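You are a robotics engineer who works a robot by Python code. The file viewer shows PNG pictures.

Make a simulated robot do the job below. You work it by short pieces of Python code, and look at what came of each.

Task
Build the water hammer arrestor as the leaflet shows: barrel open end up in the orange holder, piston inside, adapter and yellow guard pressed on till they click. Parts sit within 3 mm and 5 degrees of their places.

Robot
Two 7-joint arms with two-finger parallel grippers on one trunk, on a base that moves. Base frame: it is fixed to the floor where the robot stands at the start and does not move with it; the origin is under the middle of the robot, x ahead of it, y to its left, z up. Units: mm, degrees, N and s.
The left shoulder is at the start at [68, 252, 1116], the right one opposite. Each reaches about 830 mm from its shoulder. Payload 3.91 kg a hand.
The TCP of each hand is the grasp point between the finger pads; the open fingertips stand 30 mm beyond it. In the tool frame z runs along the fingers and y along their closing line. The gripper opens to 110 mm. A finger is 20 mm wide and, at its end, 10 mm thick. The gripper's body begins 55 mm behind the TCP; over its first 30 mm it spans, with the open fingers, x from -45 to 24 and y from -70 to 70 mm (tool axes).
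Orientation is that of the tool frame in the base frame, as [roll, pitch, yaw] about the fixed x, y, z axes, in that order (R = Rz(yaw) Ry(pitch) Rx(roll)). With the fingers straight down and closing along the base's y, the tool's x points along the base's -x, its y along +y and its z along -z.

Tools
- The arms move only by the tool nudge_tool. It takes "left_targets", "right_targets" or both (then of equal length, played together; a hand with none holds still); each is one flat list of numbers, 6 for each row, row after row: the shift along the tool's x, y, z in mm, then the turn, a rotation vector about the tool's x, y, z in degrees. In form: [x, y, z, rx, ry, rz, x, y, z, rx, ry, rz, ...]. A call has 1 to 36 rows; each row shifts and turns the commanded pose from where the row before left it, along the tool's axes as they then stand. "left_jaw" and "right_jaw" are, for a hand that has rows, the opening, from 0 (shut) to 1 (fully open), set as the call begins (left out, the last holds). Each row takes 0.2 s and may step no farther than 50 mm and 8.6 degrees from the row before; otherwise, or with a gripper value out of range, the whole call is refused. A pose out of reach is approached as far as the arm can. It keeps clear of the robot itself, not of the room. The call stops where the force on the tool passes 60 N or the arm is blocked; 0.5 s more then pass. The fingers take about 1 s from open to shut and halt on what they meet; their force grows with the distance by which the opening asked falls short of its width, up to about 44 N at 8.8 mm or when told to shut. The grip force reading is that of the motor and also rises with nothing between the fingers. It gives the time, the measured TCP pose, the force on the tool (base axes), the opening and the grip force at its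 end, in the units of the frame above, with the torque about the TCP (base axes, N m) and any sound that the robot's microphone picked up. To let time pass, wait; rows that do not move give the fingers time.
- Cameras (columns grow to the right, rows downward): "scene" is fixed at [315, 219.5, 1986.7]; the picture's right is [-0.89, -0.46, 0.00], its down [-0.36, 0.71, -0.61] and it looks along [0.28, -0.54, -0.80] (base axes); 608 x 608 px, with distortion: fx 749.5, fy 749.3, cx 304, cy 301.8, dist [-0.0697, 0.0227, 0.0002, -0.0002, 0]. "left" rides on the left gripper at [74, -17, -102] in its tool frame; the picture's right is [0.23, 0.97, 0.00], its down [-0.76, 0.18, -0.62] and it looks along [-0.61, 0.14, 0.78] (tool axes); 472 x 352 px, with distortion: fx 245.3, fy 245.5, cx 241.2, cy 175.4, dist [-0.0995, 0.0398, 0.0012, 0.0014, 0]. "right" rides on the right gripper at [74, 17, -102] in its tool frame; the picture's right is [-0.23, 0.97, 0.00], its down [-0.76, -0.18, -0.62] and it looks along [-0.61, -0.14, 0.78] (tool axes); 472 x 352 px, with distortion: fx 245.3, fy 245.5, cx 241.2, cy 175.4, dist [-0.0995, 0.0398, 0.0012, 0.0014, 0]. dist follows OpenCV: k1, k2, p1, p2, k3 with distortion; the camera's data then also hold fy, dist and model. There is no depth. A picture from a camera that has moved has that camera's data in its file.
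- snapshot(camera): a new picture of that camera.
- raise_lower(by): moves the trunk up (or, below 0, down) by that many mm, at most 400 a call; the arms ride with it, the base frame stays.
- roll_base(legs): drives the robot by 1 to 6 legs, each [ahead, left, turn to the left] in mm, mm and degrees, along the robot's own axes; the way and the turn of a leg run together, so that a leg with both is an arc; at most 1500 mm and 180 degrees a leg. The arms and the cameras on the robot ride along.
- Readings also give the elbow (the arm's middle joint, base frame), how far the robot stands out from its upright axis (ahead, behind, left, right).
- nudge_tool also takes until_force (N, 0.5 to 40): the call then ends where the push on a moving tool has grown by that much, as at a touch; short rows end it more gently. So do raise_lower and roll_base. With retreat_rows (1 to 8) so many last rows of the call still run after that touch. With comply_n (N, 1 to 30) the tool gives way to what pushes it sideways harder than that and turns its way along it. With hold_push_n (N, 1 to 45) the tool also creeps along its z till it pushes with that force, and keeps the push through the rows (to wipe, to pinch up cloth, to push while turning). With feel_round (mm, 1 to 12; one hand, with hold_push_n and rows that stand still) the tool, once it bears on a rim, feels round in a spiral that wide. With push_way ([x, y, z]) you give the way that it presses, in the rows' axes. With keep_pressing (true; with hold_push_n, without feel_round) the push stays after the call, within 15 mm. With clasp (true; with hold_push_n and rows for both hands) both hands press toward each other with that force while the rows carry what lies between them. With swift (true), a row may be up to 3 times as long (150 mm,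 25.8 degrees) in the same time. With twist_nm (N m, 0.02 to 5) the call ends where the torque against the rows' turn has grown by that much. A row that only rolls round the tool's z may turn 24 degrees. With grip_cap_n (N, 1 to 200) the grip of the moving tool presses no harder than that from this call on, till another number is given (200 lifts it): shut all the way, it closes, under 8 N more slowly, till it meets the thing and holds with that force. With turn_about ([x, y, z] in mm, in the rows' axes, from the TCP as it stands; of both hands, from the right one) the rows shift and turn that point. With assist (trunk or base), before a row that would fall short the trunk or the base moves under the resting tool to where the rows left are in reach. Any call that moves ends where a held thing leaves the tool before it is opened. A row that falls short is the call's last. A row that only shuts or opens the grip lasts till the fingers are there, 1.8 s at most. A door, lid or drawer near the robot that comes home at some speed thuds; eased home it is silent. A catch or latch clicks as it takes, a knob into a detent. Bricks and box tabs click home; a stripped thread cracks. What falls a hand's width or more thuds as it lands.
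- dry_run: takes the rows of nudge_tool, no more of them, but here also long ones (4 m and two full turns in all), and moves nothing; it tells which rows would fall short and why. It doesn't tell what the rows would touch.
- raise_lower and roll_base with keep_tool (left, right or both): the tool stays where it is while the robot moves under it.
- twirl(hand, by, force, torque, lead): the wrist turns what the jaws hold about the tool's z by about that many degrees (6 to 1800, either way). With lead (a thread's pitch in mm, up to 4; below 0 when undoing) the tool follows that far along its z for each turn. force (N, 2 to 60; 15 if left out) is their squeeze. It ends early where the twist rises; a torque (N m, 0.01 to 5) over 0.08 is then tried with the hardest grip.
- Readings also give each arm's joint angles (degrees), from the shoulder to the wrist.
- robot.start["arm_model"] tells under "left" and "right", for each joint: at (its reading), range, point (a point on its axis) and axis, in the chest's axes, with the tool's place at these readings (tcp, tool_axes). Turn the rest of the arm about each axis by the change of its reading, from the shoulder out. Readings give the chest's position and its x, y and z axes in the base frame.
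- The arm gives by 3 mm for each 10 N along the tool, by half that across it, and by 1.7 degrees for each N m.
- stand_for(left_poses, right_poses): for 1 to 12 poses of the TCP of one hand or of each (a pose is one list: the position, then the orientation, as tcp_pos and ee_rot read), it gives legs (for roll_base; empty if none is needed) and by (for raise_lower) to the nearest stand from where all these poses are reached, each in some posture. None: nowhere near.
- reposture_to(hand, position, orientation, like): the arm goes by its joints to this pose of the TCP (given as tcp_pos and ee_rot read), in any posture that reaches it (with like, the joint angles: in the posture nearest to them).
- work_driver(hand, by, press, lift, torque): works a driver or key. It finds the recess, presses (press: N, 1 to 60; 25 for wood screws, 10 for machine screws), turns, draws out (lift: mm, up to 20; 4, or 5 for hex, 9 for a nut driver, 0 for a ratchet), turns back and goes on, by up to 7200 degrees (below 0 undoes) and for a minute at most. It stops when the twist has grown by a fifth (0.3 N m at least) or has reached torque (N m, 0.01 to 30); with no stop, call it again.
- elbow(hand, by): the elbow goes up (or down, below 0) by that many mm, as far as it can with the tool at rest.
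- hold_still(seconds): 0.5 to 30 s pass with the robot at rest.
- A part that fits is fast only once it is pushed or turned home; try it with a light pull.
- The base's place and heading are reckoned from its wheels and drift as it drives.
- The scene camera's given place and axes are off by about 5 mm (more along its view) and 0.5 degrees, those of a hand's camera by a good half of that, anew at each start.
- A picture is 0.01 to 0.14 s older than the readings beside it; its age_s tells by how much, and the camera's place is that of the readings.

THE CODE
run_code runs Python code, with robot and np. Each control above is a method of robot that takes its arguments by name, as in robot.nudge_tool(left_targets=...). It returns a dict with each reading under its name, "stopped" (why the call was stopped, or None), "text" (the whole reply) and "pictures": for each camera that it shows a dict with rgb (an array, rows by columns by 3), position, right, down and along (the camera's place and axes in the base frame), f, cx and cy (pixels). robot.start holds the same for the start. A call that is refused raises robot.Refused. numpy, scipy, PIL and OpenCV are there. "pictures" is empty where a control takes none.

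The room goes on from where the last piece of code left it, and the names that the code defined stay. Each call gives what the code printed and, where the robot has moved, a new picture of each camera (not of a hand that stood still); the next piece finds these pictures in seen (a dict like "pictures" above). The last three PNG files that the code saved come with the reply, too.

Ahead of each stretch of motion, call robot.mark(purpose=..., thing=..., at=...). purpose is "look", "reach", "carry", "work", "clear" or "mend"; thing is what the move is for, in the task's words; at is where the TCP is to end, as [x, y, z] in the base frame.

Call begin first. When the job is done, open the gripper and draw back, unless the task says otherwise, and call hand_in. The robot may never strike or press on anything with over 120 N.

Request:
begin()

```text
The code runs in /workdir/runs/start0.
time_s: 0.0
left_tcp_pos: [424.1, -80.7, 1133.6]
left_ee_rot: [180.0, -0.1, 179.9]
left_wrist_force: [-0.7, 0.5, -0.2]
left_moment: [0.01, 0.02, 0.0]
left_gripper_width: 110.1
left_finger_force: 0.0
left_joint angles: [132.9, -3.6, -69.9, 79.8, -78.4, 110.9, -91.9]
left_elbow: [381.4, 204.0, 1206.5]
right_tcp_pos: [275.6, -411.8, 1178.2]
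right_ee_rot: [179.9, 0.1, 179.9]
right_wrist_force: [-0.4, 0.3, 0.3]
right_moment: [0.05, 0.0, -0.01]
right_gripper_width: 110.0
right_finger_force: 0.1
right_joint angles: [59.1, 122.8, 1.6, 122.1, 133.6, -101.3, 28.0]
right_elbow: [2.2, -529.7, 1286.9]
trunk travel left (down, up): [-380.0, 134.0]
robot x, y, heading: [2.5, 0.4, 0.1]
stands out: [477.0, 298.0, 311.0, 611.0]
chest position: [49.3, 0.7, 1125.0]
chest axes: [[0.8784, 0.0, -0.478], [0.0, 1.0, 0.0], [0.478, 0.0, 0.8784]]
at 0 s; pictures: scene, right, left
```

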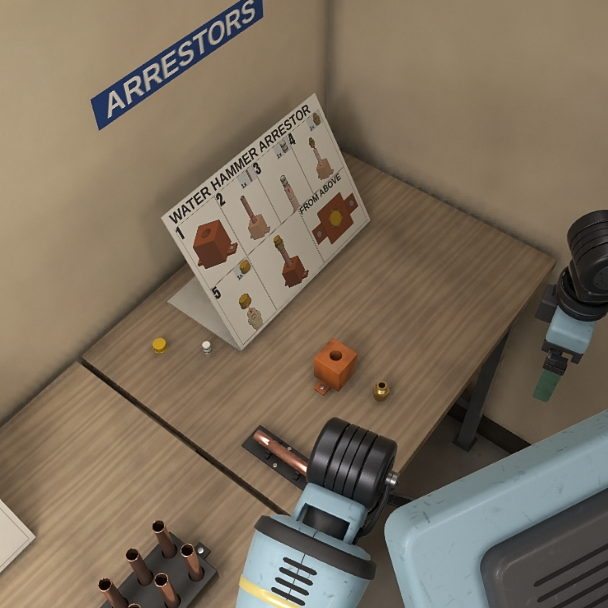

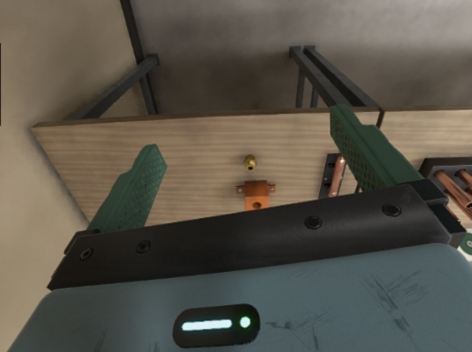

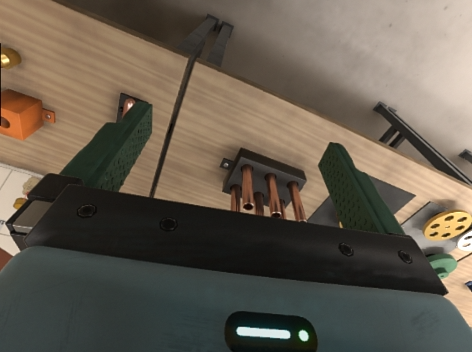

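```python
import cv2, os
from PIL import Image
S=robot.start
print(S.keys())
for k,v in S.items():
    if k not in('pictures','text'): print(k,v)
for c,p in S['pictures'].items():
    print(c,{k:v for k,v in p.items() if k!='rgb'})
def crop(p,box,s,name):
    im=Image.fromarray(p['rgb'] if isinstance(p,dict) else p).crop(box)
    im=im.resize((int(im.width*s),int(im.height*s)),Image.BICUBIC); im.save(name)
sc=S['pictures']['scene']
crop(sc,(150,80,390,360),4,'a.png')
crop(sc,(130,310,420,520),4,'b.png')
```

```text
dict_keys(['stopped', 'text', 'time_s', 'left_tcp_pos', 'left_ee_rot', 'left_wrist_force', 'left_moment', 'left_gripper_width', 'left_finger_force', 'left_joint angles', 'left_elbow', 'right_tcp_pos', 'right_ee_rot', 'right_wrist_force', 'right_moment', 'right_gripper_width', 'right_finger_force', 'right_joint angles', 'right_elbow', 'trunk travel left (down, up)', 'robot x, y, heading', 'stands out', 'chest position', 'chest axes', 'pictures', 'arm_model'])
stopped None
time_s 0.0
left_tcp_pos [424.1, -80.7, 1133.6]
left_ee_rot [180.0, -0.1, 179.9]
left_wrist_force [-0.7, 0.5, -0.2]
left_moment [0.01, 0.02, 0.0]
left_gripper_width 110.1
left_finger_force 0.0
left_joint angles [132.9, -3.6, -69.9, 79.8, -78.4, 110.9, -91.9]
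left_elbow [381.4, 204.0, 1206.5]
right_tcp_pos [275.6, -411.8, 1178.2]
right_ee_rot [179.9, 0.1, 179.9]
right_wrist_force [-0.4, 0.3, 0.3]
right_moment [0.05, 0.0, -0.01]
right_gripper_width 110.0
right_finger_force 0.1
right_joint angles [59.1, 122.8, 1.6, 122.1, 133.6, -101.3, 28.0]
right_elbow [2.2, -529.7, 1286.9]
trunk travel left (down, up) [-380.0, 134.0]
robot x, y, heading [2.5, 0.4, 0.1]
stands out [477.0, 298.0, 311.0, 611.0]
chest position [49.3, 0.7, 1125.0]
chest axes [[0.8784, 0.0, -0.478], [0.0, 1.0, 0.0], [0.478, 0.0, 0.8784]]
arm_model {'left': {'at': [132.92, -3.59, -69.9, 79.77, -78.44, 110.92, -91.92], 'range': [[-66.0, 170.0], [-23.0, 147.0], [-147.0, 147.0], [2.0, 144.0], [-164.0, 164.0], [-115.0, 115.0], [-172.0, 172.0]], 'point': [[20.0, 182.0, 0.0], [20.0, 252.0, 0.0], [93.0, 245.8, 67.9], [254.9, 203.0, 232.5], [263.9, 114.4, 283.8], [234.1, -80.6, 352.6], [260.4, -80.6, 304.2]], 'axis': [[0.0, -1.0, 0.0], [-0.6809, 0.0, 0.7323], [-0.7309, 0.0626, -0.6796], [0.6237, -0.3431, -0.7024], [0.1428, 0.9334, -0.3291], [0.8779, 0.0341, 0.4777], [-0.478, 0.0002, 0.8784]], 'slides': [False, False, False, False, False, False, False], 'tcp': [324.9, -80.6, 185.7], 'tool_axes': [[-0.8784, -0.0005, -0.478], [-0.0003, 1.0, -0.0004], [0.478, -0.0002, -0.8784]]}, 'right': {'at': [59.07, 122.82, 1.55, 122.11, 133.6, -101.31, 28.0], 'range': [[-66.0, 170.0], [-23.0, 147.0], [-147.0, 147.0], [2.0, 144.0], [-164.0, 164.0], [-115.0, 115.0], [-172.0, 172.0]], 'point': [[20.0, -182.0, 0.0], [20.0, -252.0, 0.0], [-26.4, -335.9, 27.8], [-119.9, -531.2, 118.8], [-58.4, -507.2, 197.6], [80.7, -411.3, 320.4], [107.1, -411.2, 272.2]], 'axis': [[0.0, -1.0, 0.0], [-0.514, 0.0, -0.8578], [-0.465, -0.8404, 0.2786], [-0.7345, 0.5418, 0.4085], [0.6658, 0.4591, 0.5882], [0.4116,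 -0.8835, 0.2237], [0.4796, 0.0013, -0.8775]], 'slides': [False, False, False, False, False, False, False], 'tcp': [171.8, -411.1, 153.7], 'tool_axes': [[-0.8775, 0.0012, -0.4796], [0.0005, 1.0, 0.0017], [0.4796, 0.0013, -0.8775]]}}
scene {'position': array([ 315. ,  219.5, 1986.7]), 'right': array([-0.8888, -0.4583,  0.    ]), 'down': array([-0.3645,  0.7068, -0.6063]), 'along': array([ 0.2779, -0.5389, -0.7953]), 'f': 749.5, 'cx': 304.0, 'cy': 301.8, 'fy': 749.3, 'dist': array([-0.0697,  0.0227,  0.0002, -0.0002,  0.    ]), 'model': 'radial', 'age_s': 0.033}
right {'position': array([ 201.7, -392.7, 1281.6]), 'right': array([2.286e-01, 9.736e-01, 6.000e-04]), 'down': array([ 0.7597, -0.1787,  0.6252]), 'along': array([ 0.6087, -0.1424, -0.7805]), 'f': 245.3, 'cx': 241.2, 'cy': 175.4, 'fy': 245.5, 'dist': array([-0.0995,  0.0398,  0.0012,  0.0014,  0.    ]), 'model': 'radial', 'age_s': 0.038}
left {'position': array([ 350.7,  -96.5, 1235.6]), 'right': array([-2.287e-01,  9.735e-01, -6.000e-04]), 'down': array([0.7614, 0.1793, 0.623 ]), 'along': array([ 0.6066,  0.1419, -0.7822]), 'f': 245.3, 'cx': 241.2, 'cy': 175.4, 'fy': 245.5, 'dist': array([-0.0995,  0.0398,  0.0012,  0.0014,  0.    ]), 'model': 'radial', 'age_s': 0.044}
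at 0 s; pictures: a.png, b.png
```

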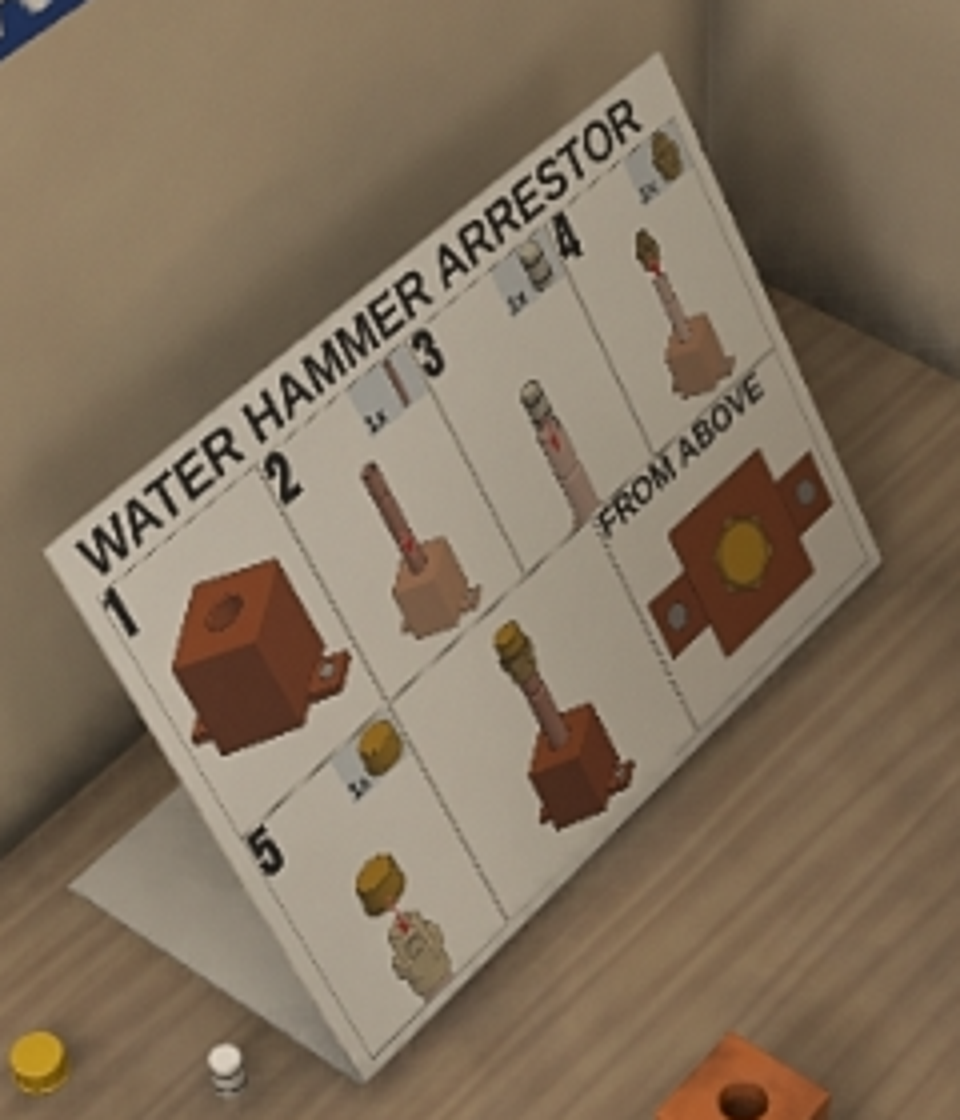

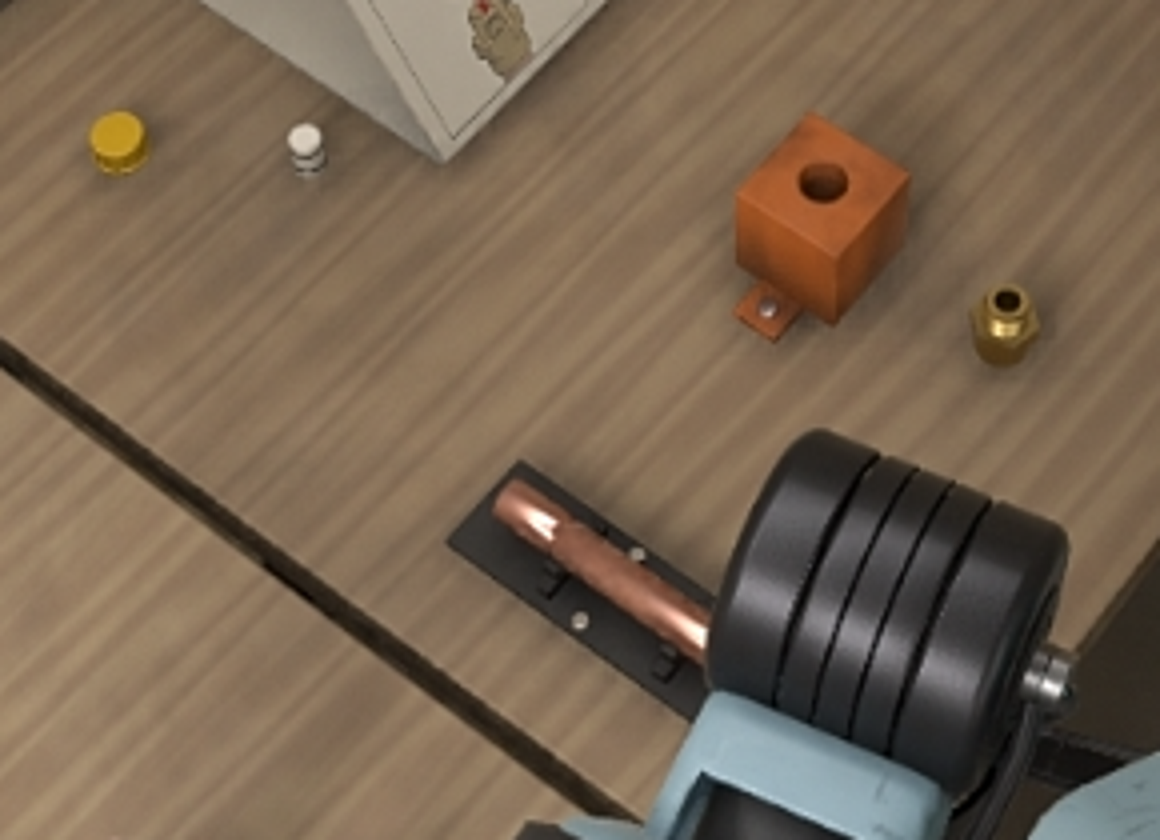

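```python
from scipy.spatial.transform import Rotation as Rot
def Kd(p): return np.array([[p['f'],0,p['cx']],[0,p['fy'],p['cy']],[0,0,1]]),np.array(p['dist'],float)
def ray(p,uv):
    K,d=Kd(p)
    xy=cv2.undistortPointsIter(np.array([[uv]],float),K,d,None,None,(3,100,1e-9))[0,0]
    v=xy[0]*np.array(p['right'])+xy[1]*np.array(p['down'])+np.array(p['along'])
    return np.array(p['position'],float),v/np.linalg.norm(v)
def atz(p,uv,z):
    o,v=ray(p,uv); return o+v*(z-o[2])/v[2]
def proj(p,X):
    X=np.atleast_2d(np.array(X,float)); K,d=Kd(p)
    R=np.array([p['right'],p['down'],p['along']])
    c=(X-np.array(p['position']))@R.T
    return cv2.projectPoints(c,np.zeros(3),np.zeros(3),K,d)[0][:,0].squeeze()
def tri(*obs):
    A=np.zeros((3,3));b=np.zeros(3);rs=[]
    for p,uv in obs:
        o,v=ray(p,uv);M=np.eye(3)-np.outer(v,v);A+=M;b+=M@o;rs.append((o,M))
    X=np.linalg.solve(A,b)
    return X,[round(float(np.linalg.norm(M@(X-o))),1) for o,M in rs]
np.set_printoptions(precision=2,suppress=True)
R0=S['pictures']['right'];L0=S['pictures']['left']
crop(R0,(220,135,380,225),7,'a.png')
crop(L0,(0,30,180,200),6,'b.png')
crop(sc,(300,325,410,415),10,'c.png')
```

```text
at 0 s; pictures: a.png, b.png, c.png
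```

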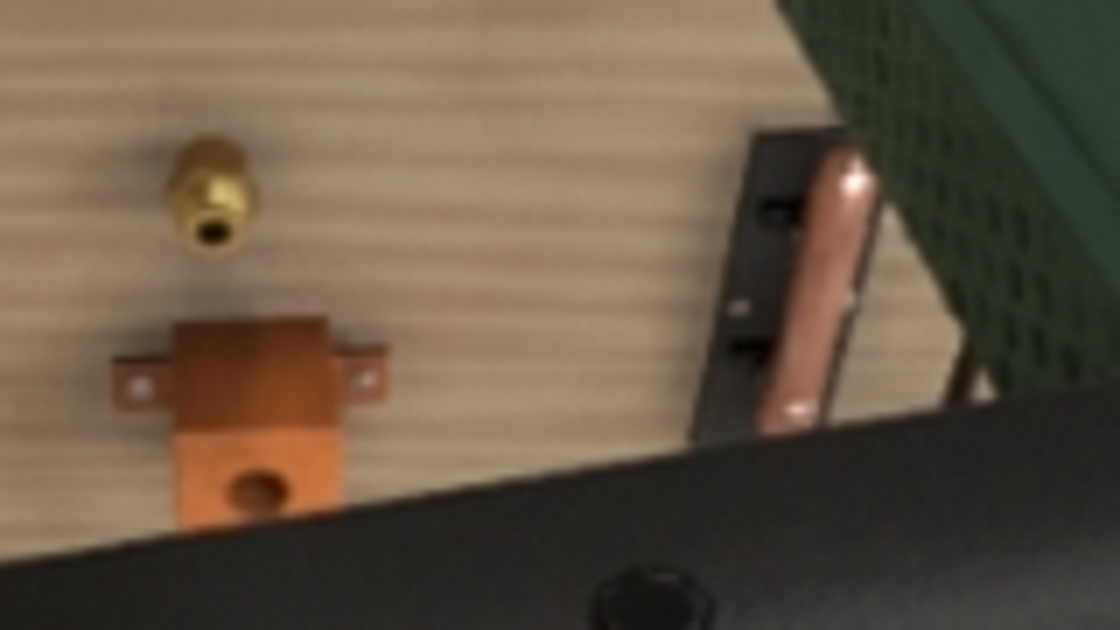

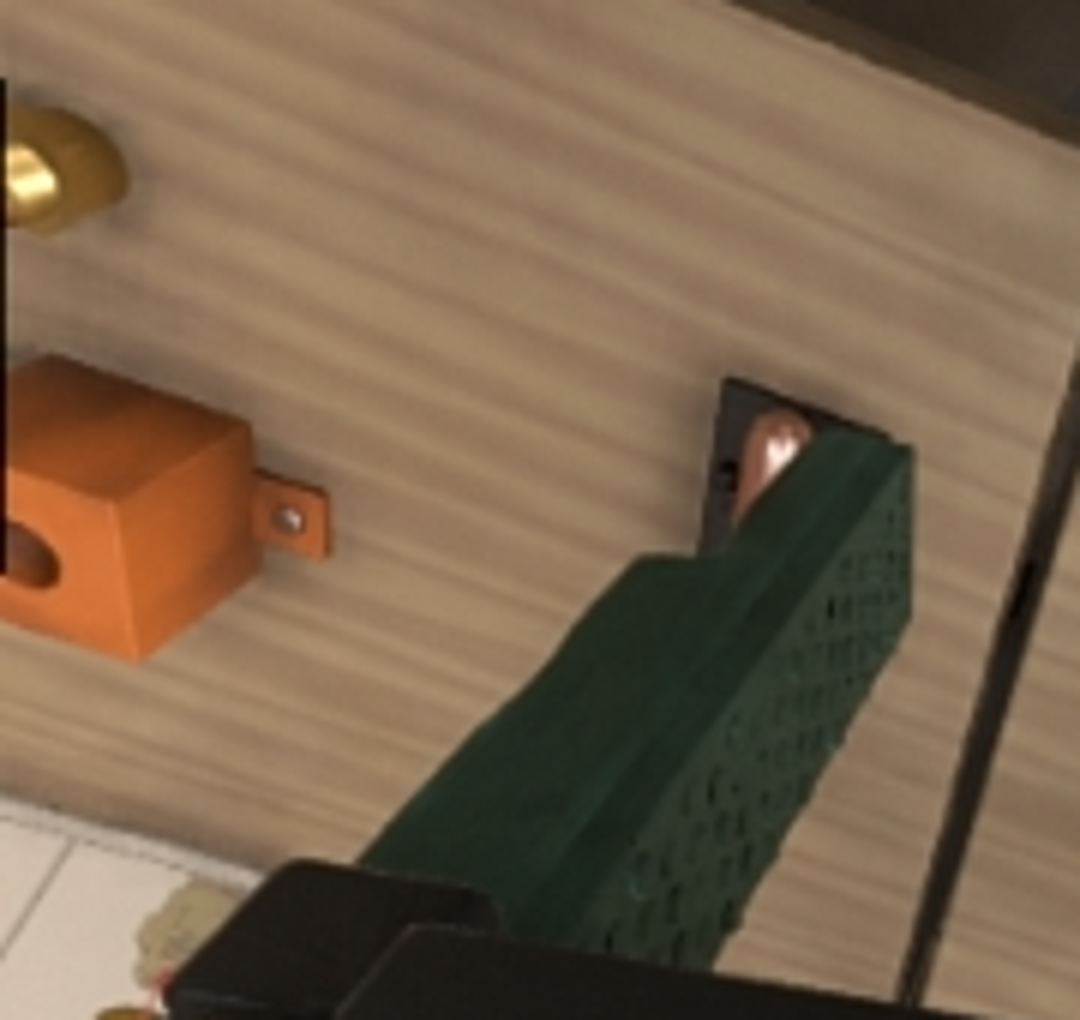

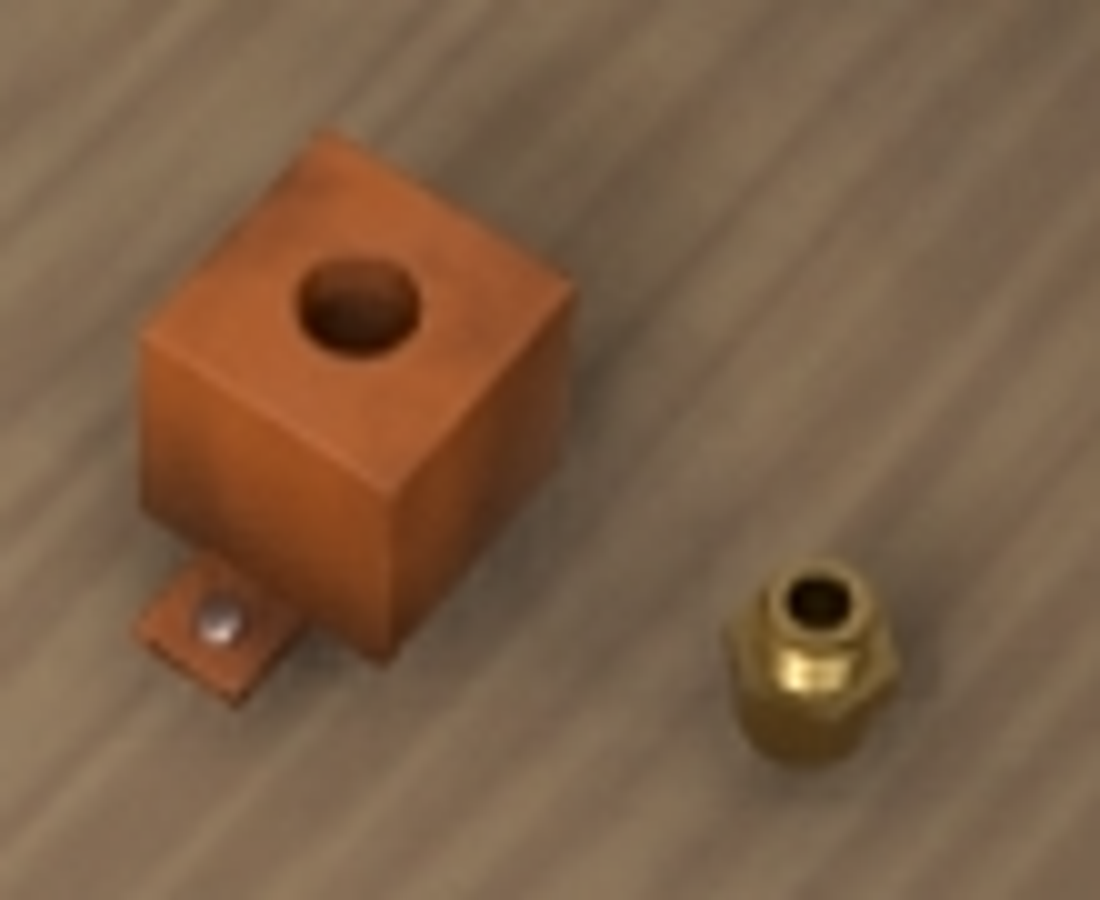

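```python
def U(x0,y0,s): return lambda X,Y:(x0+X/s-.5,y0+Y/s-.5)
r=U(220,135,7);l=U(0,30,6);s=U(300,325,10);s4=U(130,310,4)
print('hole',tri((sc,s(358,306)),(R0,r(258,492))))
print('screw',tri((sc,s(220,622)),(R0,r(366,379)),(L0,l(289,519))))
print('top corner near-left',tri((sc,s(392,493)),(R0,r(341,428)),(L0,l(116,503))))
print('bot corner near-left',tri((sc,s(385,668)),(R0,r(328,317)),(L0,l(250,423))))
print('top corner far-left',tri((sc,s(140,335)),(L0,l(137,660))))
print('top corner near-right',tri((sc,s(577,285)),(R0,r(175,432))))
print('adapter top',tri((sc,s(818,601)),(R0,r(212,232))))
print('cradle corner',tri((L0,l(727,378)),(R0,r(755,132))))
print('cradle screw',tri((sc,s4(637,554)),(R0,r(739,307))))
print('cradle screw',tri((sc,s4(580,621)),(R0,r(850,300))))
```

```text
hole (array([ 598.  , -448.64,  887.57]), [2.4, 2.4])
screw (array([ 607.53, -408.44,  831.35]), [3.9, 3.5, 3.6])
top corner near-left (array([ 580.48, -417.37,  881.66]), [4.4, 3.6, 4.2])
bot corner near-left (array([ 579.25, -416.36,  826.88]), [4.9, 4.5, 4.1])
top corner far-left (array([ 628.84, -420.74,  887.71]), [2.5, 2.5])
top corner near-right (array([ 565.26, -469.15,  888.5 ]), [2.0, 2.0])
adapter top (array([ 506.36, -443.6 ,  866.3 ]), [3.2, 3.2])
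cradle corner (array([ 542.51, -270.99,  819.24]), [1.7, 1.7])
cradle screw (array([ 602.47, -278.74,  831.81]), [4.6, 4.6])
cradle screw (array([ 609.36, -240.78,  830.73]), [4.4, 4.4])
at 0 s; pictures: none, as the robot has not moved
```

```python
zt=828
print('guard',atz(sc,s4(118,135),zt+14),'piston top',atz(sc,s4(305,138),zt+24),'piston bot',atz(sc,s4(310,168),zt))
print('barrel far end',atz(sc,s4(505,495),zt+22),'groove',atz(sc,s4(562,535),zt+22),atz(sc,s4(705,637),zt+22))
print('barrel near end',atz(R0,r(848,148),zt+20),atz(L0,l(785,408),zt+20),atz(R0,r(790,430),zt+20))
print('cradle',atz(sc,s4(447,542),zt),atz(sc,s4(521,460),zt))
print('leaflet',atz(sc,(241,350),zt),atz(sc,(370,220),zt),atz(sc,(167,301),zt))
print('table',atz(sc,(556,260),zt),atz(sc,(83,358),zt),atz(sc,(400,470),zt),atz(sc,(345,153),zt))
print('rack',atz(sc,(218,572),zt),atz(sc,(165,530),zt))
src=np.float32([[150+45/4,80+550/4],[150+660/4,80+52/4],[150+882/4,80+562/4],[150+365/4,80+1082/4]])-.5
ims=[robot.snapshot(camera='scene')['pictures']['scene']['rgb'].astype(float) for i in range(6)]
av=np.mean(ims,0).astype(np.uint8)
H=cv2.getPerspectiveTransform(src,np.float32([[0,0],[1400,0],[1400,1000],[0,1000]]))
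Image.fromarray(cv2.warpPerspective(av,H,(1400,1000),flags=cv2.INTER_LANCZOS4)).save('a.png')
crop(av,(145,330,225,365),16,'b.png')
crop(av,(235,415,325,495),12,'c.png')
```

```text
guard [ 908.93 -347.79  842.  ] piston top [ 826.62 -380.88  852.  ] piston bot [ 826.53 -380.34  828.  ]
barrel far end [ 656.74 -265.79  850.  ] groove [ 626.44 -260.52  850.  ] [ 552.3  -246.96  850.  ]
barrel near end [ 535.71 -250.42  848.  ] [ 533.04 -242.34  848.  ] [ 654.05 -268.28  848.  ]
cradle [ 674.32 -244.43  828.  ] [ 665.5  -293.07  828.  ]
leaflet [ 772.18 -412.19  828.  ] [ 695.45 -824.09  828.  ] [ 958.2  -444.98  828.  ]
table [ 310.61 -897.85  828.  ] [1023.25 -262.14  828.  ] [ 416.12 -325.65  828.  ] [ 833.32 -991.28  828.  ]
rack [598.   -41.12 828.  ] [707.14 -59.25 828.  ]
at 0 s; pictures: a.png, b.png, c.png
```

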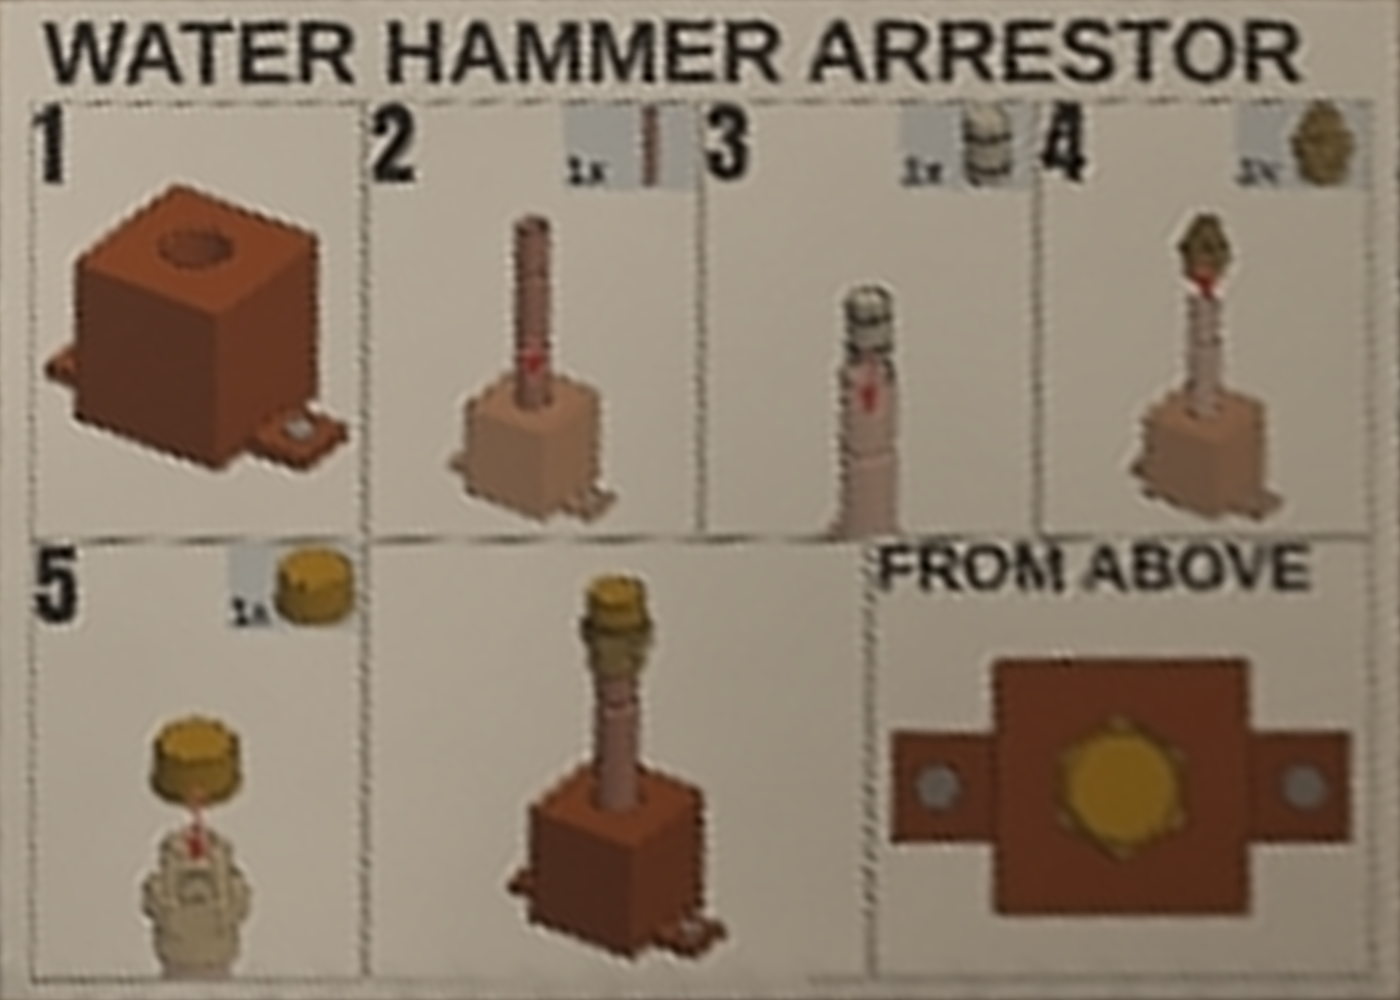

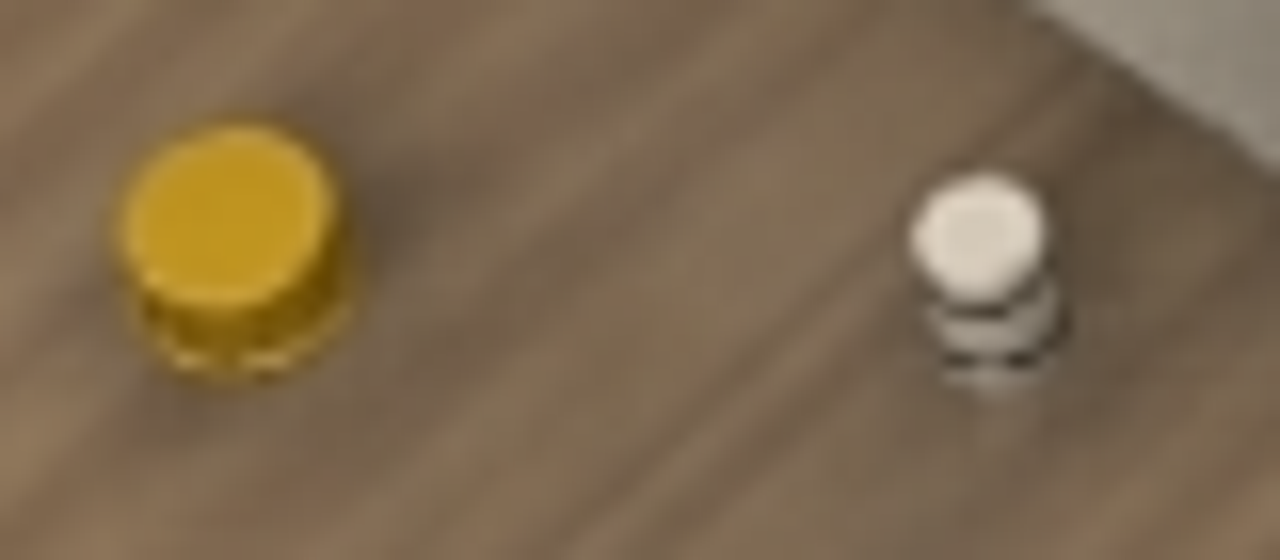

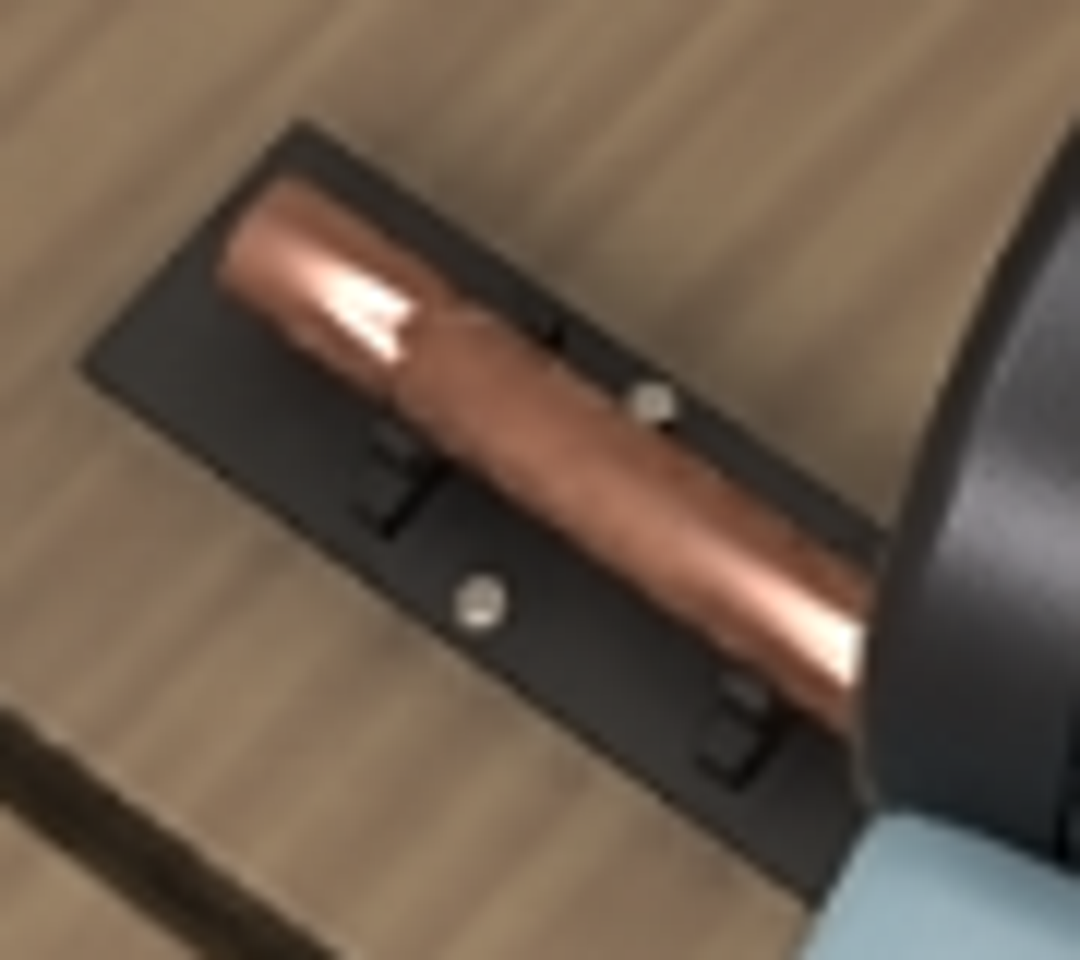

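```python
TH=-10.4
ex=np.array([np.cos(np.radians(TH)),np.sin(np.radians(TH)),0]);ey=np.array([-ex[1],ex[0],0]);ez=np.array([0,0,1.])
c0=atz(sc,(240.7,350),zt);o,v=ray(sc,(160.8,217));top=o+v*((c0-o)@ey)/(v@ey)
print('leaflet top',top,(top-c0)@ex,np.linalg.norm(top-c0))
print('piston rel',(np.array([826.6,-380.6,828])-c0)@np.array([ex,ey]).T,'guard',(np.array([909,-348,828])-c0)@np.array([ex,ey]).T)
RD=np.diag([-1.,1,-1])
def ori(head,tilt,roll=0):
    # head: heading of the hand; tilt>0: fingers point forward
    return Rot.from_euler('z',head,degrees=True).as_matrix()@Rot.from_euler('x',roll,degrees=True).as_matrix()@Rot.from_euler('y',-tilt,degrees=True).as_matrix()@RD
def eul(R): return list(Rot.from_matrix(R).as_euler('xyz',degrees=True))
def mat(e): return Rot.from_euler('xyz',e,degrees=True).as_matrix()
def tipP(p,R): return [float(x) for x in list(np.array(p)-R[:,2]*26)+eul(R)]
for t in (0,20,30,45):
    ps=[tipP([909,-348,835],ori(-10,t)),tipP([827,-381,845],ori(-30,max(t,25)))]
    print(t,robot.stand_for(right_poses=ps)['text'])
    ps+=[tipP([600,-447,990],ori(-10,0)),tipP([506,-443,850],ori(-10,0)),tipP([600,-447,990],ori(-30,t)),tipP([615,-258,850],ori(-10,-30)),tipP([600,-447,930],ori(-30,60))]
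    print(t,robot.stand_for(right_poses=ps)['text'])
for t in (0,15,30,45):
    print(t,robot.stand_for(right_poses=[tipP([615,-258,850],ori(-10,-t)),tipP([600,-447,930],ori(-30,90-t))])['text'])
```

```text
leaflet top [ 922.25 -439.39 1085.83] 152.0725365159438 299.33254567700175
piston rel [47.38 40.56] guard [122.54  87.49]
0 legs: [[450.0, 225.0, 0.0]]
by: 0.0
0 legs: [[450.0, 225.0, 0.0]]
by: 0.0
20 legs: [[150.0, -75.0, 0.0], [0.0, 0.0, 30.0]]
by: 0.0
20 legs: [[300.0, 150.0, 0.0]]
by: -100.0
30 legs: [[225.0, 75.0, 0.0]]
by: -100.0
30 legs: [[300.0, 150.0, 0.0]]
by: 0.0
45 legs: [[225.0, 75.0, 0.0]]
by: 0.0
45 legs: [[150.0, 75.0, 0.0], [0.0, 0.0, 15.0]]
by: 0.0
code5:20: UserWarning: Gimbal lock detected. Setting third angle to zero since it is not possible to uniquely determine all angles.
  print(t,robot.stand_for(right_poses=[tipP([615,-258,850],ori(-10,-t)),tipP([600,-447,930],ori(-30,90-t))])['text'])
0 legs: [[75.0, 0.0, 0.0]]
by: 0.0
15 legs: [[75.0, 0.0, 0.0]]
by: -100.0
30 legs: [[150.0, 75.0, 0.0]]
by: 0.0
45 legs: [[225.0, 75.0, 0.0]]
by: 0.0
at 0 s; pictures: scene
```

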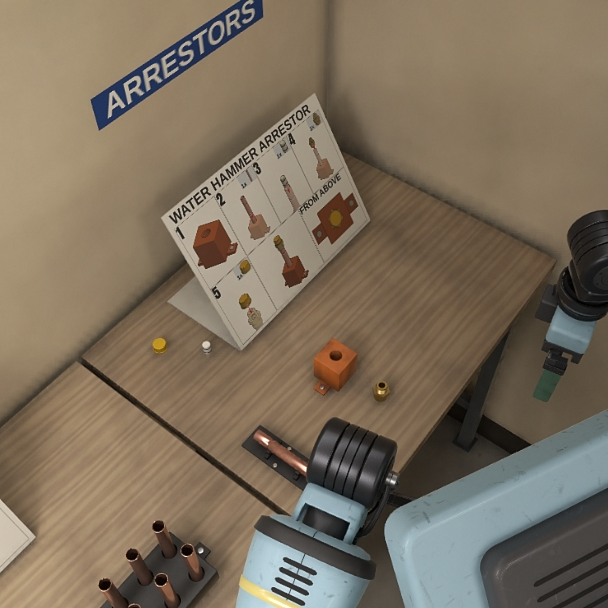

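```python
import warnings; warnings.filterwarnings('ignore')
print('legs',atz(R0,(296,47),0),atz(R0,(310,47),0),atz(R0,(152,55),0),atz(L0,(213,16),0),atz(L0,(228,25),0),atz(L0,(380,104),0))
print('edge',[atz(R0,u,zt) for u in [(32,128),(200,119),(380,115),(465,115)]],[atz(L0,u,zt) for u in [(190,62),(300,112),(420,172)]])
crop(R0,(0,0,472,200),3,'a.png');crop(L0,(0,0,472,300),3,'b.png')
from scipy.optimize import least_squares
AM=S['arm_model']
def rodr(a,t):
    K=np.array([[0,-a[2],a[1]],[a[2],0,-a[0]],[-a[1],a[0],0]]);return np.eye(3)+np.sin(t)*K+(1-np.cos(t))*K@K
def fk(h,q,cp,cA):
    m=AM[h];R=np.eye(3);t=np.zeros(3);pts=[]
    for i in range(7):
        a=np.array(m['axis'][i]);a=a/np.linalg.norm(a);p=np.array(m['point'][i])
        pts.append(R@p+t)
        Ri=rodr(a,np.radians(q[i]-m['at'][i]));t=t+R@(p-Ri@p);R=R@Ri
    C=np.array(cA).T
    return cp+C@(R@np.array(m['tcp'])+t),C@R@np.array(m['tool_axes']).T,[cp+C@p for p in pts]
def ik(h,p,R,q0,cp,cA):
    rg=np.array(AM[h]['range']);lo=rg[:,0]+3;hi=rg[:,1]-3
    q0=np.clip(q0,lo+.1,hi-.1)
    def f(q):
        pp,RR,_=fk(h,q,cp,cA)
        return np.r_[pp-p,Rot.from_matrix(RR@R.T).as_rotvec()*200,0.02*(q-q0)]
    s=least_squares(f,q0,bounds=(lo,hi));return s.x,np.linalg.norm(s.fun[:6])
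cp=np.array(S['chest position']);cA=S['chest axes']
print(fk('right',S['right_joint angles'],cp,cA))
print(fk('left',S['left_joint angles'],cp,cA))
```

```text
legs [ 489.74 -188.81    0.  ] [ 504.06 -122.39    0.  ] [ 359.75 -881.5     0.  ] [ 472.5 -195.8    0. ] [ 492.72 -124.8     0.  ] [659.85 740.96   0.  ]
edge [array([ 323.49, -885.9 ,  828.  ]), array([ 394.66, -523.09,  828.  ]), array([ 466.6 , -164.72,  828.  ]), array([504.61,  13.68, 828.  ])] [array([ 462.06, -154.04,  828.  ]), array([502.49,  46.23, 828.  ]), array([567.44, 355.88, 828.  ])]
(array([ 273.75, -410.29, 1178.18]), array([[-1.,  0.,  0.],
       [ 0.,  1.,  0.],
       [-0.,  0., -1.]]), [array([  66.87, -181.3 , 1115.44]), array([  66.87, -251.3 , 1115.44]), array([  39.39, -335.22, 1162.  ]), array([   0.71, -530.55, 1286.57]), array([  92.34, -506.51, 1326.51]), array([ 273.12, -410.53, 1368.15]), array([ 273.35, -410.42, 1313.19])])
(array([ 423.16,  -80.04, 1132.65]), array([[-1.,  0., -0.],
       [ 0.,  1., -0.],
       [ 0., -0., -1.]]), [array([  66.87,  182.7 , 1115.44]), array([  66.87,  252.7 , 1115.44]), array([ 163.45,  246.48, 1140.16]), array([ 384.36,  203.64, 1207.27]), array([ 416.74,  115.02, 1248.01]), array([ 423.34,  -80.  , 1322.66]), array([ 423.26,  -80.01, 1267.57])])
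at 0 s; pictures: a.png, b.png
```

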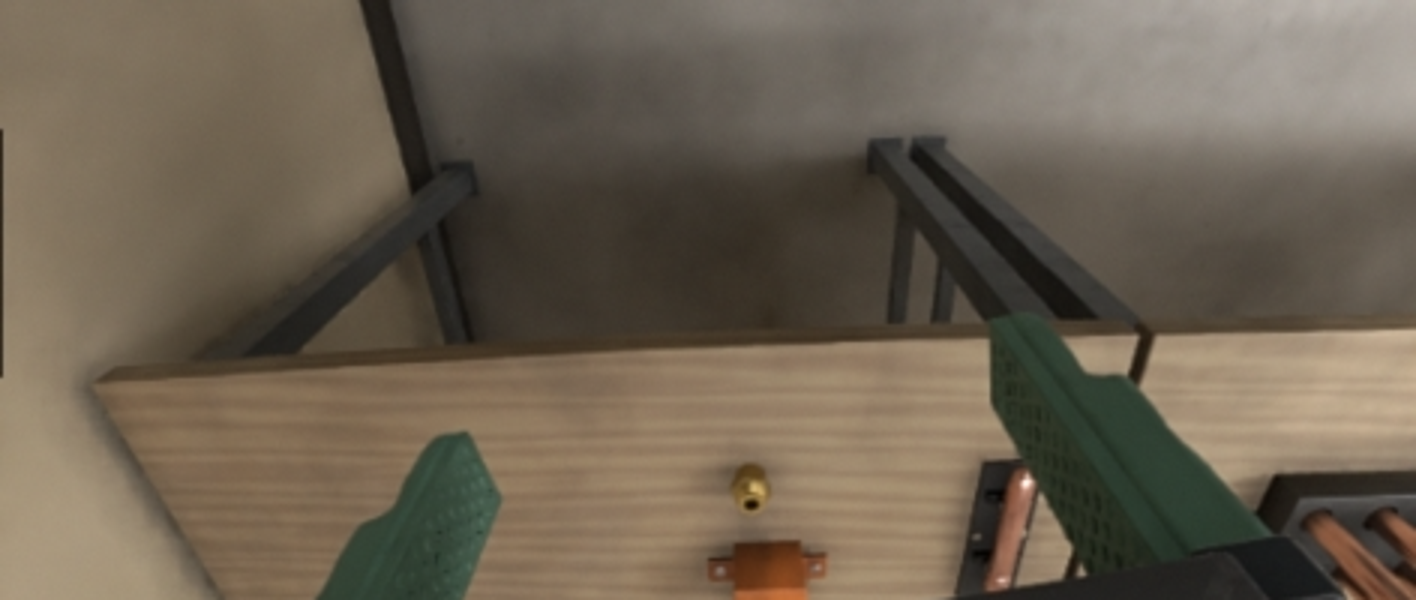

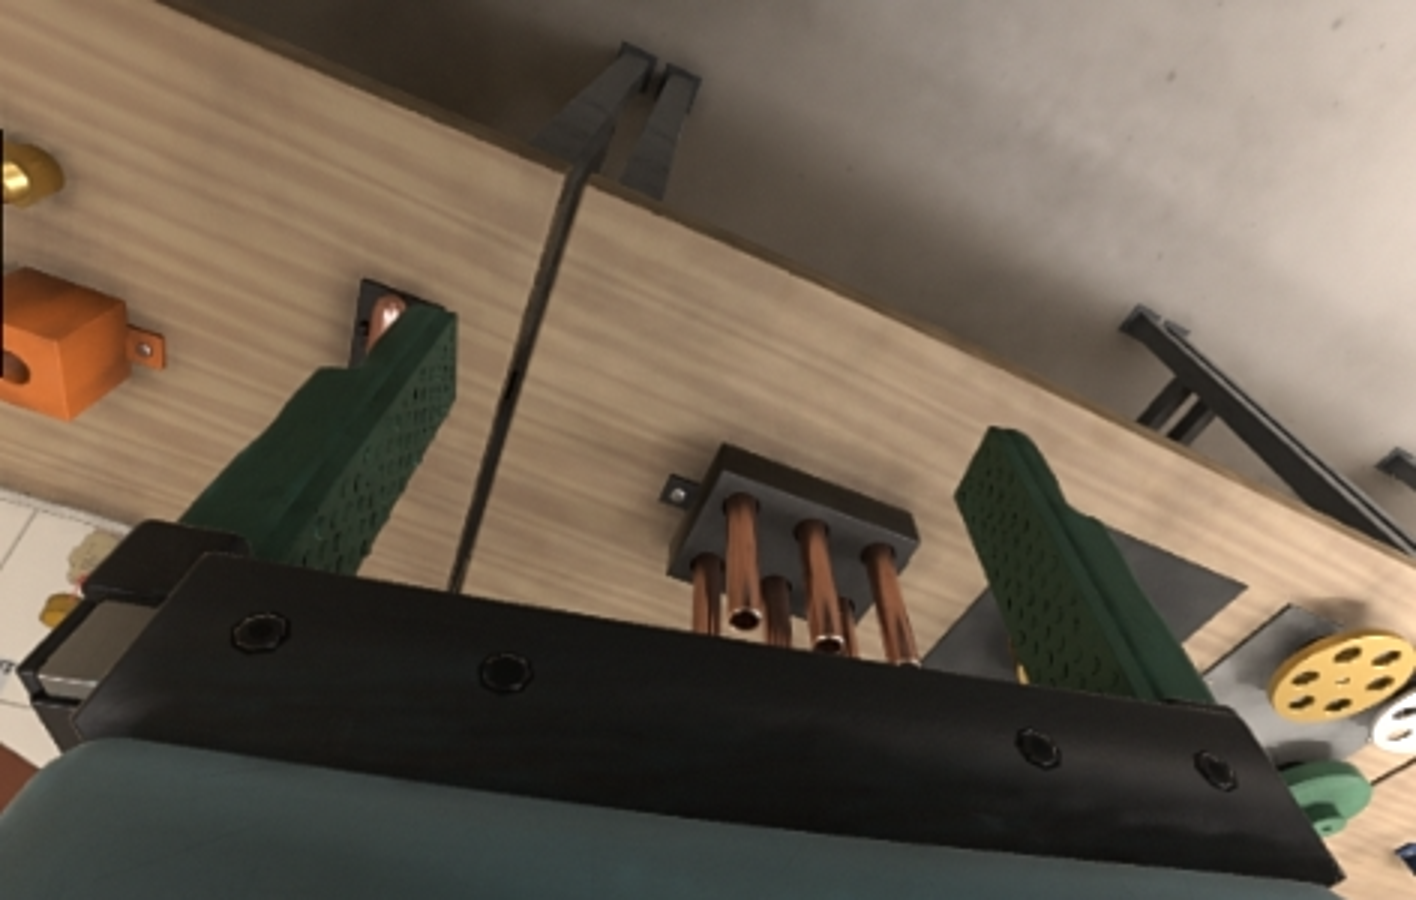

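```python
def rows_between(poses):
    out=[]
    for (p0,Ra),(p1,Rb) in zip(poses[:-1],poses[1:]):
        out+=list(Ra.T@(np.array(p1)-np.array(p0)))+list(Rot.from_matrix(Ra.T@Rb).as_rotvec(degrees=True))
    return [float(x) for x in out]
def TP(p,R,d=26): return (np.array(p,float)-R[:,2]*d,R)
def seq(tb,hb,tg):
    return [TP([620,-259,950],ori(-10,-tb)),TP([620,-259,850],ori(-10,-tb),20),TP([620,-259,950],ori(-10,-tb)),TP([600,-447,1010],ori(hb,90-tb)),TP([600,-447,925],ori(hb,90-tb)),TP([600,-447,945],ori(hb,90-tb),80),
     TP([640,-370,1000],ori(-25,35)),TP([827,-381,845],ori(-25,28)),TP([600,-447,1000],ori(-25,28)),TP([600,-447,970],ori(-25,28)),TP([506,-443,1000],ori(-10,0)),TP([506,-443,848],ori(-10,0)),TP([600,-447,1000],ori(-10,0)),TP([909,-348,835],ori(-15,tg)),TP([600,-447,990],ori(-15,tg))]
start=(np.array(S['right_tcp_pos']),mat(S['right_ee_rot']))
def toB(ps,b):
    Rz=Rot.from_euler('z',b[2],degrees=True).as_matrix()
    return [(Rz.T@(p-np.array([b[0],b[1],0])),Rz.T@R) for p,R in ps]
for b in [(150,0,0),(170,40,0)]:
  for hb in (-40,-10):
    ps=toB(seq(30,hb,28),b)
    d=robot.dry_run(right_targets=rows_between([start]+ps));print(b,hb,d['text'])
    q=np.array(S['right_joint angles'])
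    for p,R in ps:
        q,e=ik('right',p,R,q,cp,cA);print(np.round(q),round(e,1),np.round(fk('right',q,cp,cA)[2][3]))
```

```text
(150, 0, 0) -40 right hand would fall short: row 4, 5, 6, 7, 14 (row 4: joint 4 at its end (1 is at the shoulder); short by 10.0 mm and 5.0 degrees; another posture of the arm reaches the last pose; with assist the robot looks for a place from which the rows are in reach)
[-33. 144.  48.  86. 137. -91.  43.] 0.0 [ 325. -429. 1232.]
[-46. 144.  49.  85. 130. -82.  42.] 0.0 [ 344. -428. 1173.]
[-35. 142.  52.  86. 135. -93.  44.] 0.0 [ 325. -435. 1222.]
[-28.  99.  57. 141.  36. -97.  98.] 17.0 [ 142. -576. 1145.]
[-42. 101.  49. 141.  18. -93. 110.] 6.3 [ 154. -574. 1126.]
[ -31.  110.   50.  141.   38. -102.  113.] 50.8 [ 196. -555. 1168.]
[-25. 109.  61. 130.  68. -83.  84.] 0.0 [ 183. -557. 1184.]
[-53. 136.  62.  79.  72. -57.  70.] 0.0 [ 323. -465. 1138.]
[-35.  93.  78. 128.  74. -88.  65.] 0.0 [ 113. -582. 1131.]
[-38.  92.  75. 129.  70. -85.  66.] 0.0 [ 109. -583. 1125.]
[ -33.   90.   80.  122.  101. -106.   44.] 0.0 [  97. -584. 1126.]
[-46.  88.  65. 125.  84. -82.  43.] 0.0 [  85. -585. 1108.]
[ -34.  105.   75.  104.   99. -100.   39.] 0.0 [ 171. -566. 1160.]
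[-63. 144.  75.  60.  76. -51.  48.] 19.4 [ 353. -423. 1100.]
[-48.  90.  89. 127.  76. -83.  53.] 0.0 [  97. -584. 1122.]
(150, 0, 0) -10 right hand would fall short: row 6, 7 (row 6: joint 4 at its end (1 is at the shoulder); short by 52.0 mm and 0.0 degrees; another posture of the arm reaches the last pose; with assist the robot looks for a place from which the rows are in reach)
[-33. 144.  48.  86. 137. -91.  43.] 0.0 [ 325. -429. 1232.]
[-46. 144.  49.  85. 130. -82.  42.] 0.0 [ 344. -428. 1173.]
[-35. 142.  52.  86. 135. -93.  44.] 0.0 [ 325. -435. 1222.]
[-28.  72.  63. 141.  45. -60.  53.] 11.8 [  12. -577. 1063.]
[-28.  70.  44. 141.  20. -52.  65.] 1.1 [   0. -571. 1046.]
[-43.  64.  70. 141.  48. -45.  46.] 42.2 [ -44. -563. 1068.]
[-36. 108.  74. 130.  66. -87.  83.] 0.0 [ 187. -560. 1163.]
[-59. 134.  72.  79.  68. -61.  68.] 0.0 [ 318. -471. 1116.]
[-43.  93.  86. 128.  74. -89.  64.] 0.0 [ 114. -582. 1129.]
[-46.  92.  83. 129.  70. -85.  66.] 0.0 [ 109. -583. 1123.]
[ -41.   90.   89.  122.  101. -106.   44.] 0.0 [  97. -584. 1126.]
[-55.  88.  74. 125.  84. -82.  43.] 0.0 [  86. -585. 1109.]
[ -41.  104.   84.  104.   98. -101.   39.] 0.0 [ 173. -566. 1151.]
[-63. 144.  75.  60.  76. -51.  48.] 19.4 [ 353. -423. 1100.]
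[-48.  90.  89. 127.  76. -83.  53.] 0.0 [  97. -584. 1122.]
(170, 40, 0) -40 right hand would fall short: row 4, 5, 6, 7 (row 4: joint 4 at its end (1 is at the shoulder); short by 13.0 mm and 7.0 degrees; another posture of the arm reaches the last pose; with assist the robot looks for a place from which the rows are in reach)
[-23. 144.  32.  90. 143. -86.  34.] 0.0 [ 302. -434. 1267.]
[-36. 144.  33.  89. 137. -76.  34.] 0.0 [ 330. -434. 1211.]
[-25. 143.  35.  90. 141. -87.  36.] 0.0 [ 301. -440. 1261.]
[ 30. 117. -12. 141.  39. -74. 111.] 20.2 [  93. -552. 1259.]
[  8. 108.  -8. 141.  17. -80. 120.] 9.4 [ 129. -569. 1198.]
[ 10. 136.  -6. 141.  41. -67. 134.] 58.5 [ 172. -485. 1330.]
[ 20. 132.   1. 132.  75. -48.  89.] 0.0 [ 131. -498. 1332.]
[-34. 144.  24.  83.  92. -34.  71.] 0.0 [ 324. -437. 1220.]
[ 29. 143. -22. 127. 100. -30.  59.] 0.0 [  91. -460. 1375.]
[ 25. 142. -23. 128.  90. -26.  69.] 0.0 [ 110. -467. 1367.]
[ 41. 130. -23. 121. 123. -67.  21.] 0.0 [  48. -512. 1323.]
[ 26. 116. -27. 123.  99. -52.  34.] 0.0 [ 101. -555. 1250.]
[ 17. 126.  -0. 103. 123. -71.  21.] 0.0 [ 135. -521. 1301.]
[-59. 144.  65.  57.  85. -49.  43.] 0.1 [ 352. -425. 1115.]
[-44.  83.  87. 126.  77. -82.  44.] 0.0 [  58. -585. 1111.]
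(170, 40, 0) -10 right hand would fall short: row 6, 7 (row 6: joint 4 at its end (1 is at the shoulder); short by 31.0 mm and 0.0 degrees; another posture of the arm reaches the last pose; with assist the robot looks for a place from which the rows are in reach)
[-23. 144.  32.  90. 143. -86.  34.] 0.0 [ 302. -434. 1267.]
[-36. 144.  33.  89. 137. -76.  34.] 0.0 [ 330. -434. 1211.]
[-25. 143.  35.  90. 141. -87.  36.] 0.0 [ 301. -440. 1261.]
[ 72. 121. -57. 141.  27. -32.  86.] 0.5 [ -23. -550. 1236.]
[ 75. 111. -76. 139.   2. -37.  98.] 0.0 [   4. -572. 1185.]
[ 75. 125. -73. 141.   9. -21.  97.] 26.3 [ -48. -541. 1236.]
[ 19. 144.  -5. 132.  77. -36.  94.] 0.0 [ 139. -449. 1375.]
[-34. 144.  24.  83.  92. -34.  71.] 0.0 [ 324. -437. 1220.]
[ 29. 143. -22. 127. 100. -30.  59.] 0.0 [  91. -460. 1375.]
[ 25. 142. -23. 128.  90. -26.  69.] 0.0 [ 110. -467. 1367.]
[ 41. 130. -23. 121. 123. -67.  21.] 0.0 [  48. -512. 1323.]
[ 26. 116. -27. 123.  99. -52.  34.] 0.0 [ 101. -555. 1250.]
[ 17. 126.  -0. 103. 123. -71.  21.] 0.0 [ 135. -521. 1301.]
[-59. 144.  65.  57.  85. -49.  43.] 0.1 [ 352. -425. 1115.]
[-44.  83.  87. 126.  77. -82.  44.] 0.0 [  58. -585. 1111.]
at 0 s; pictures: scene
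```

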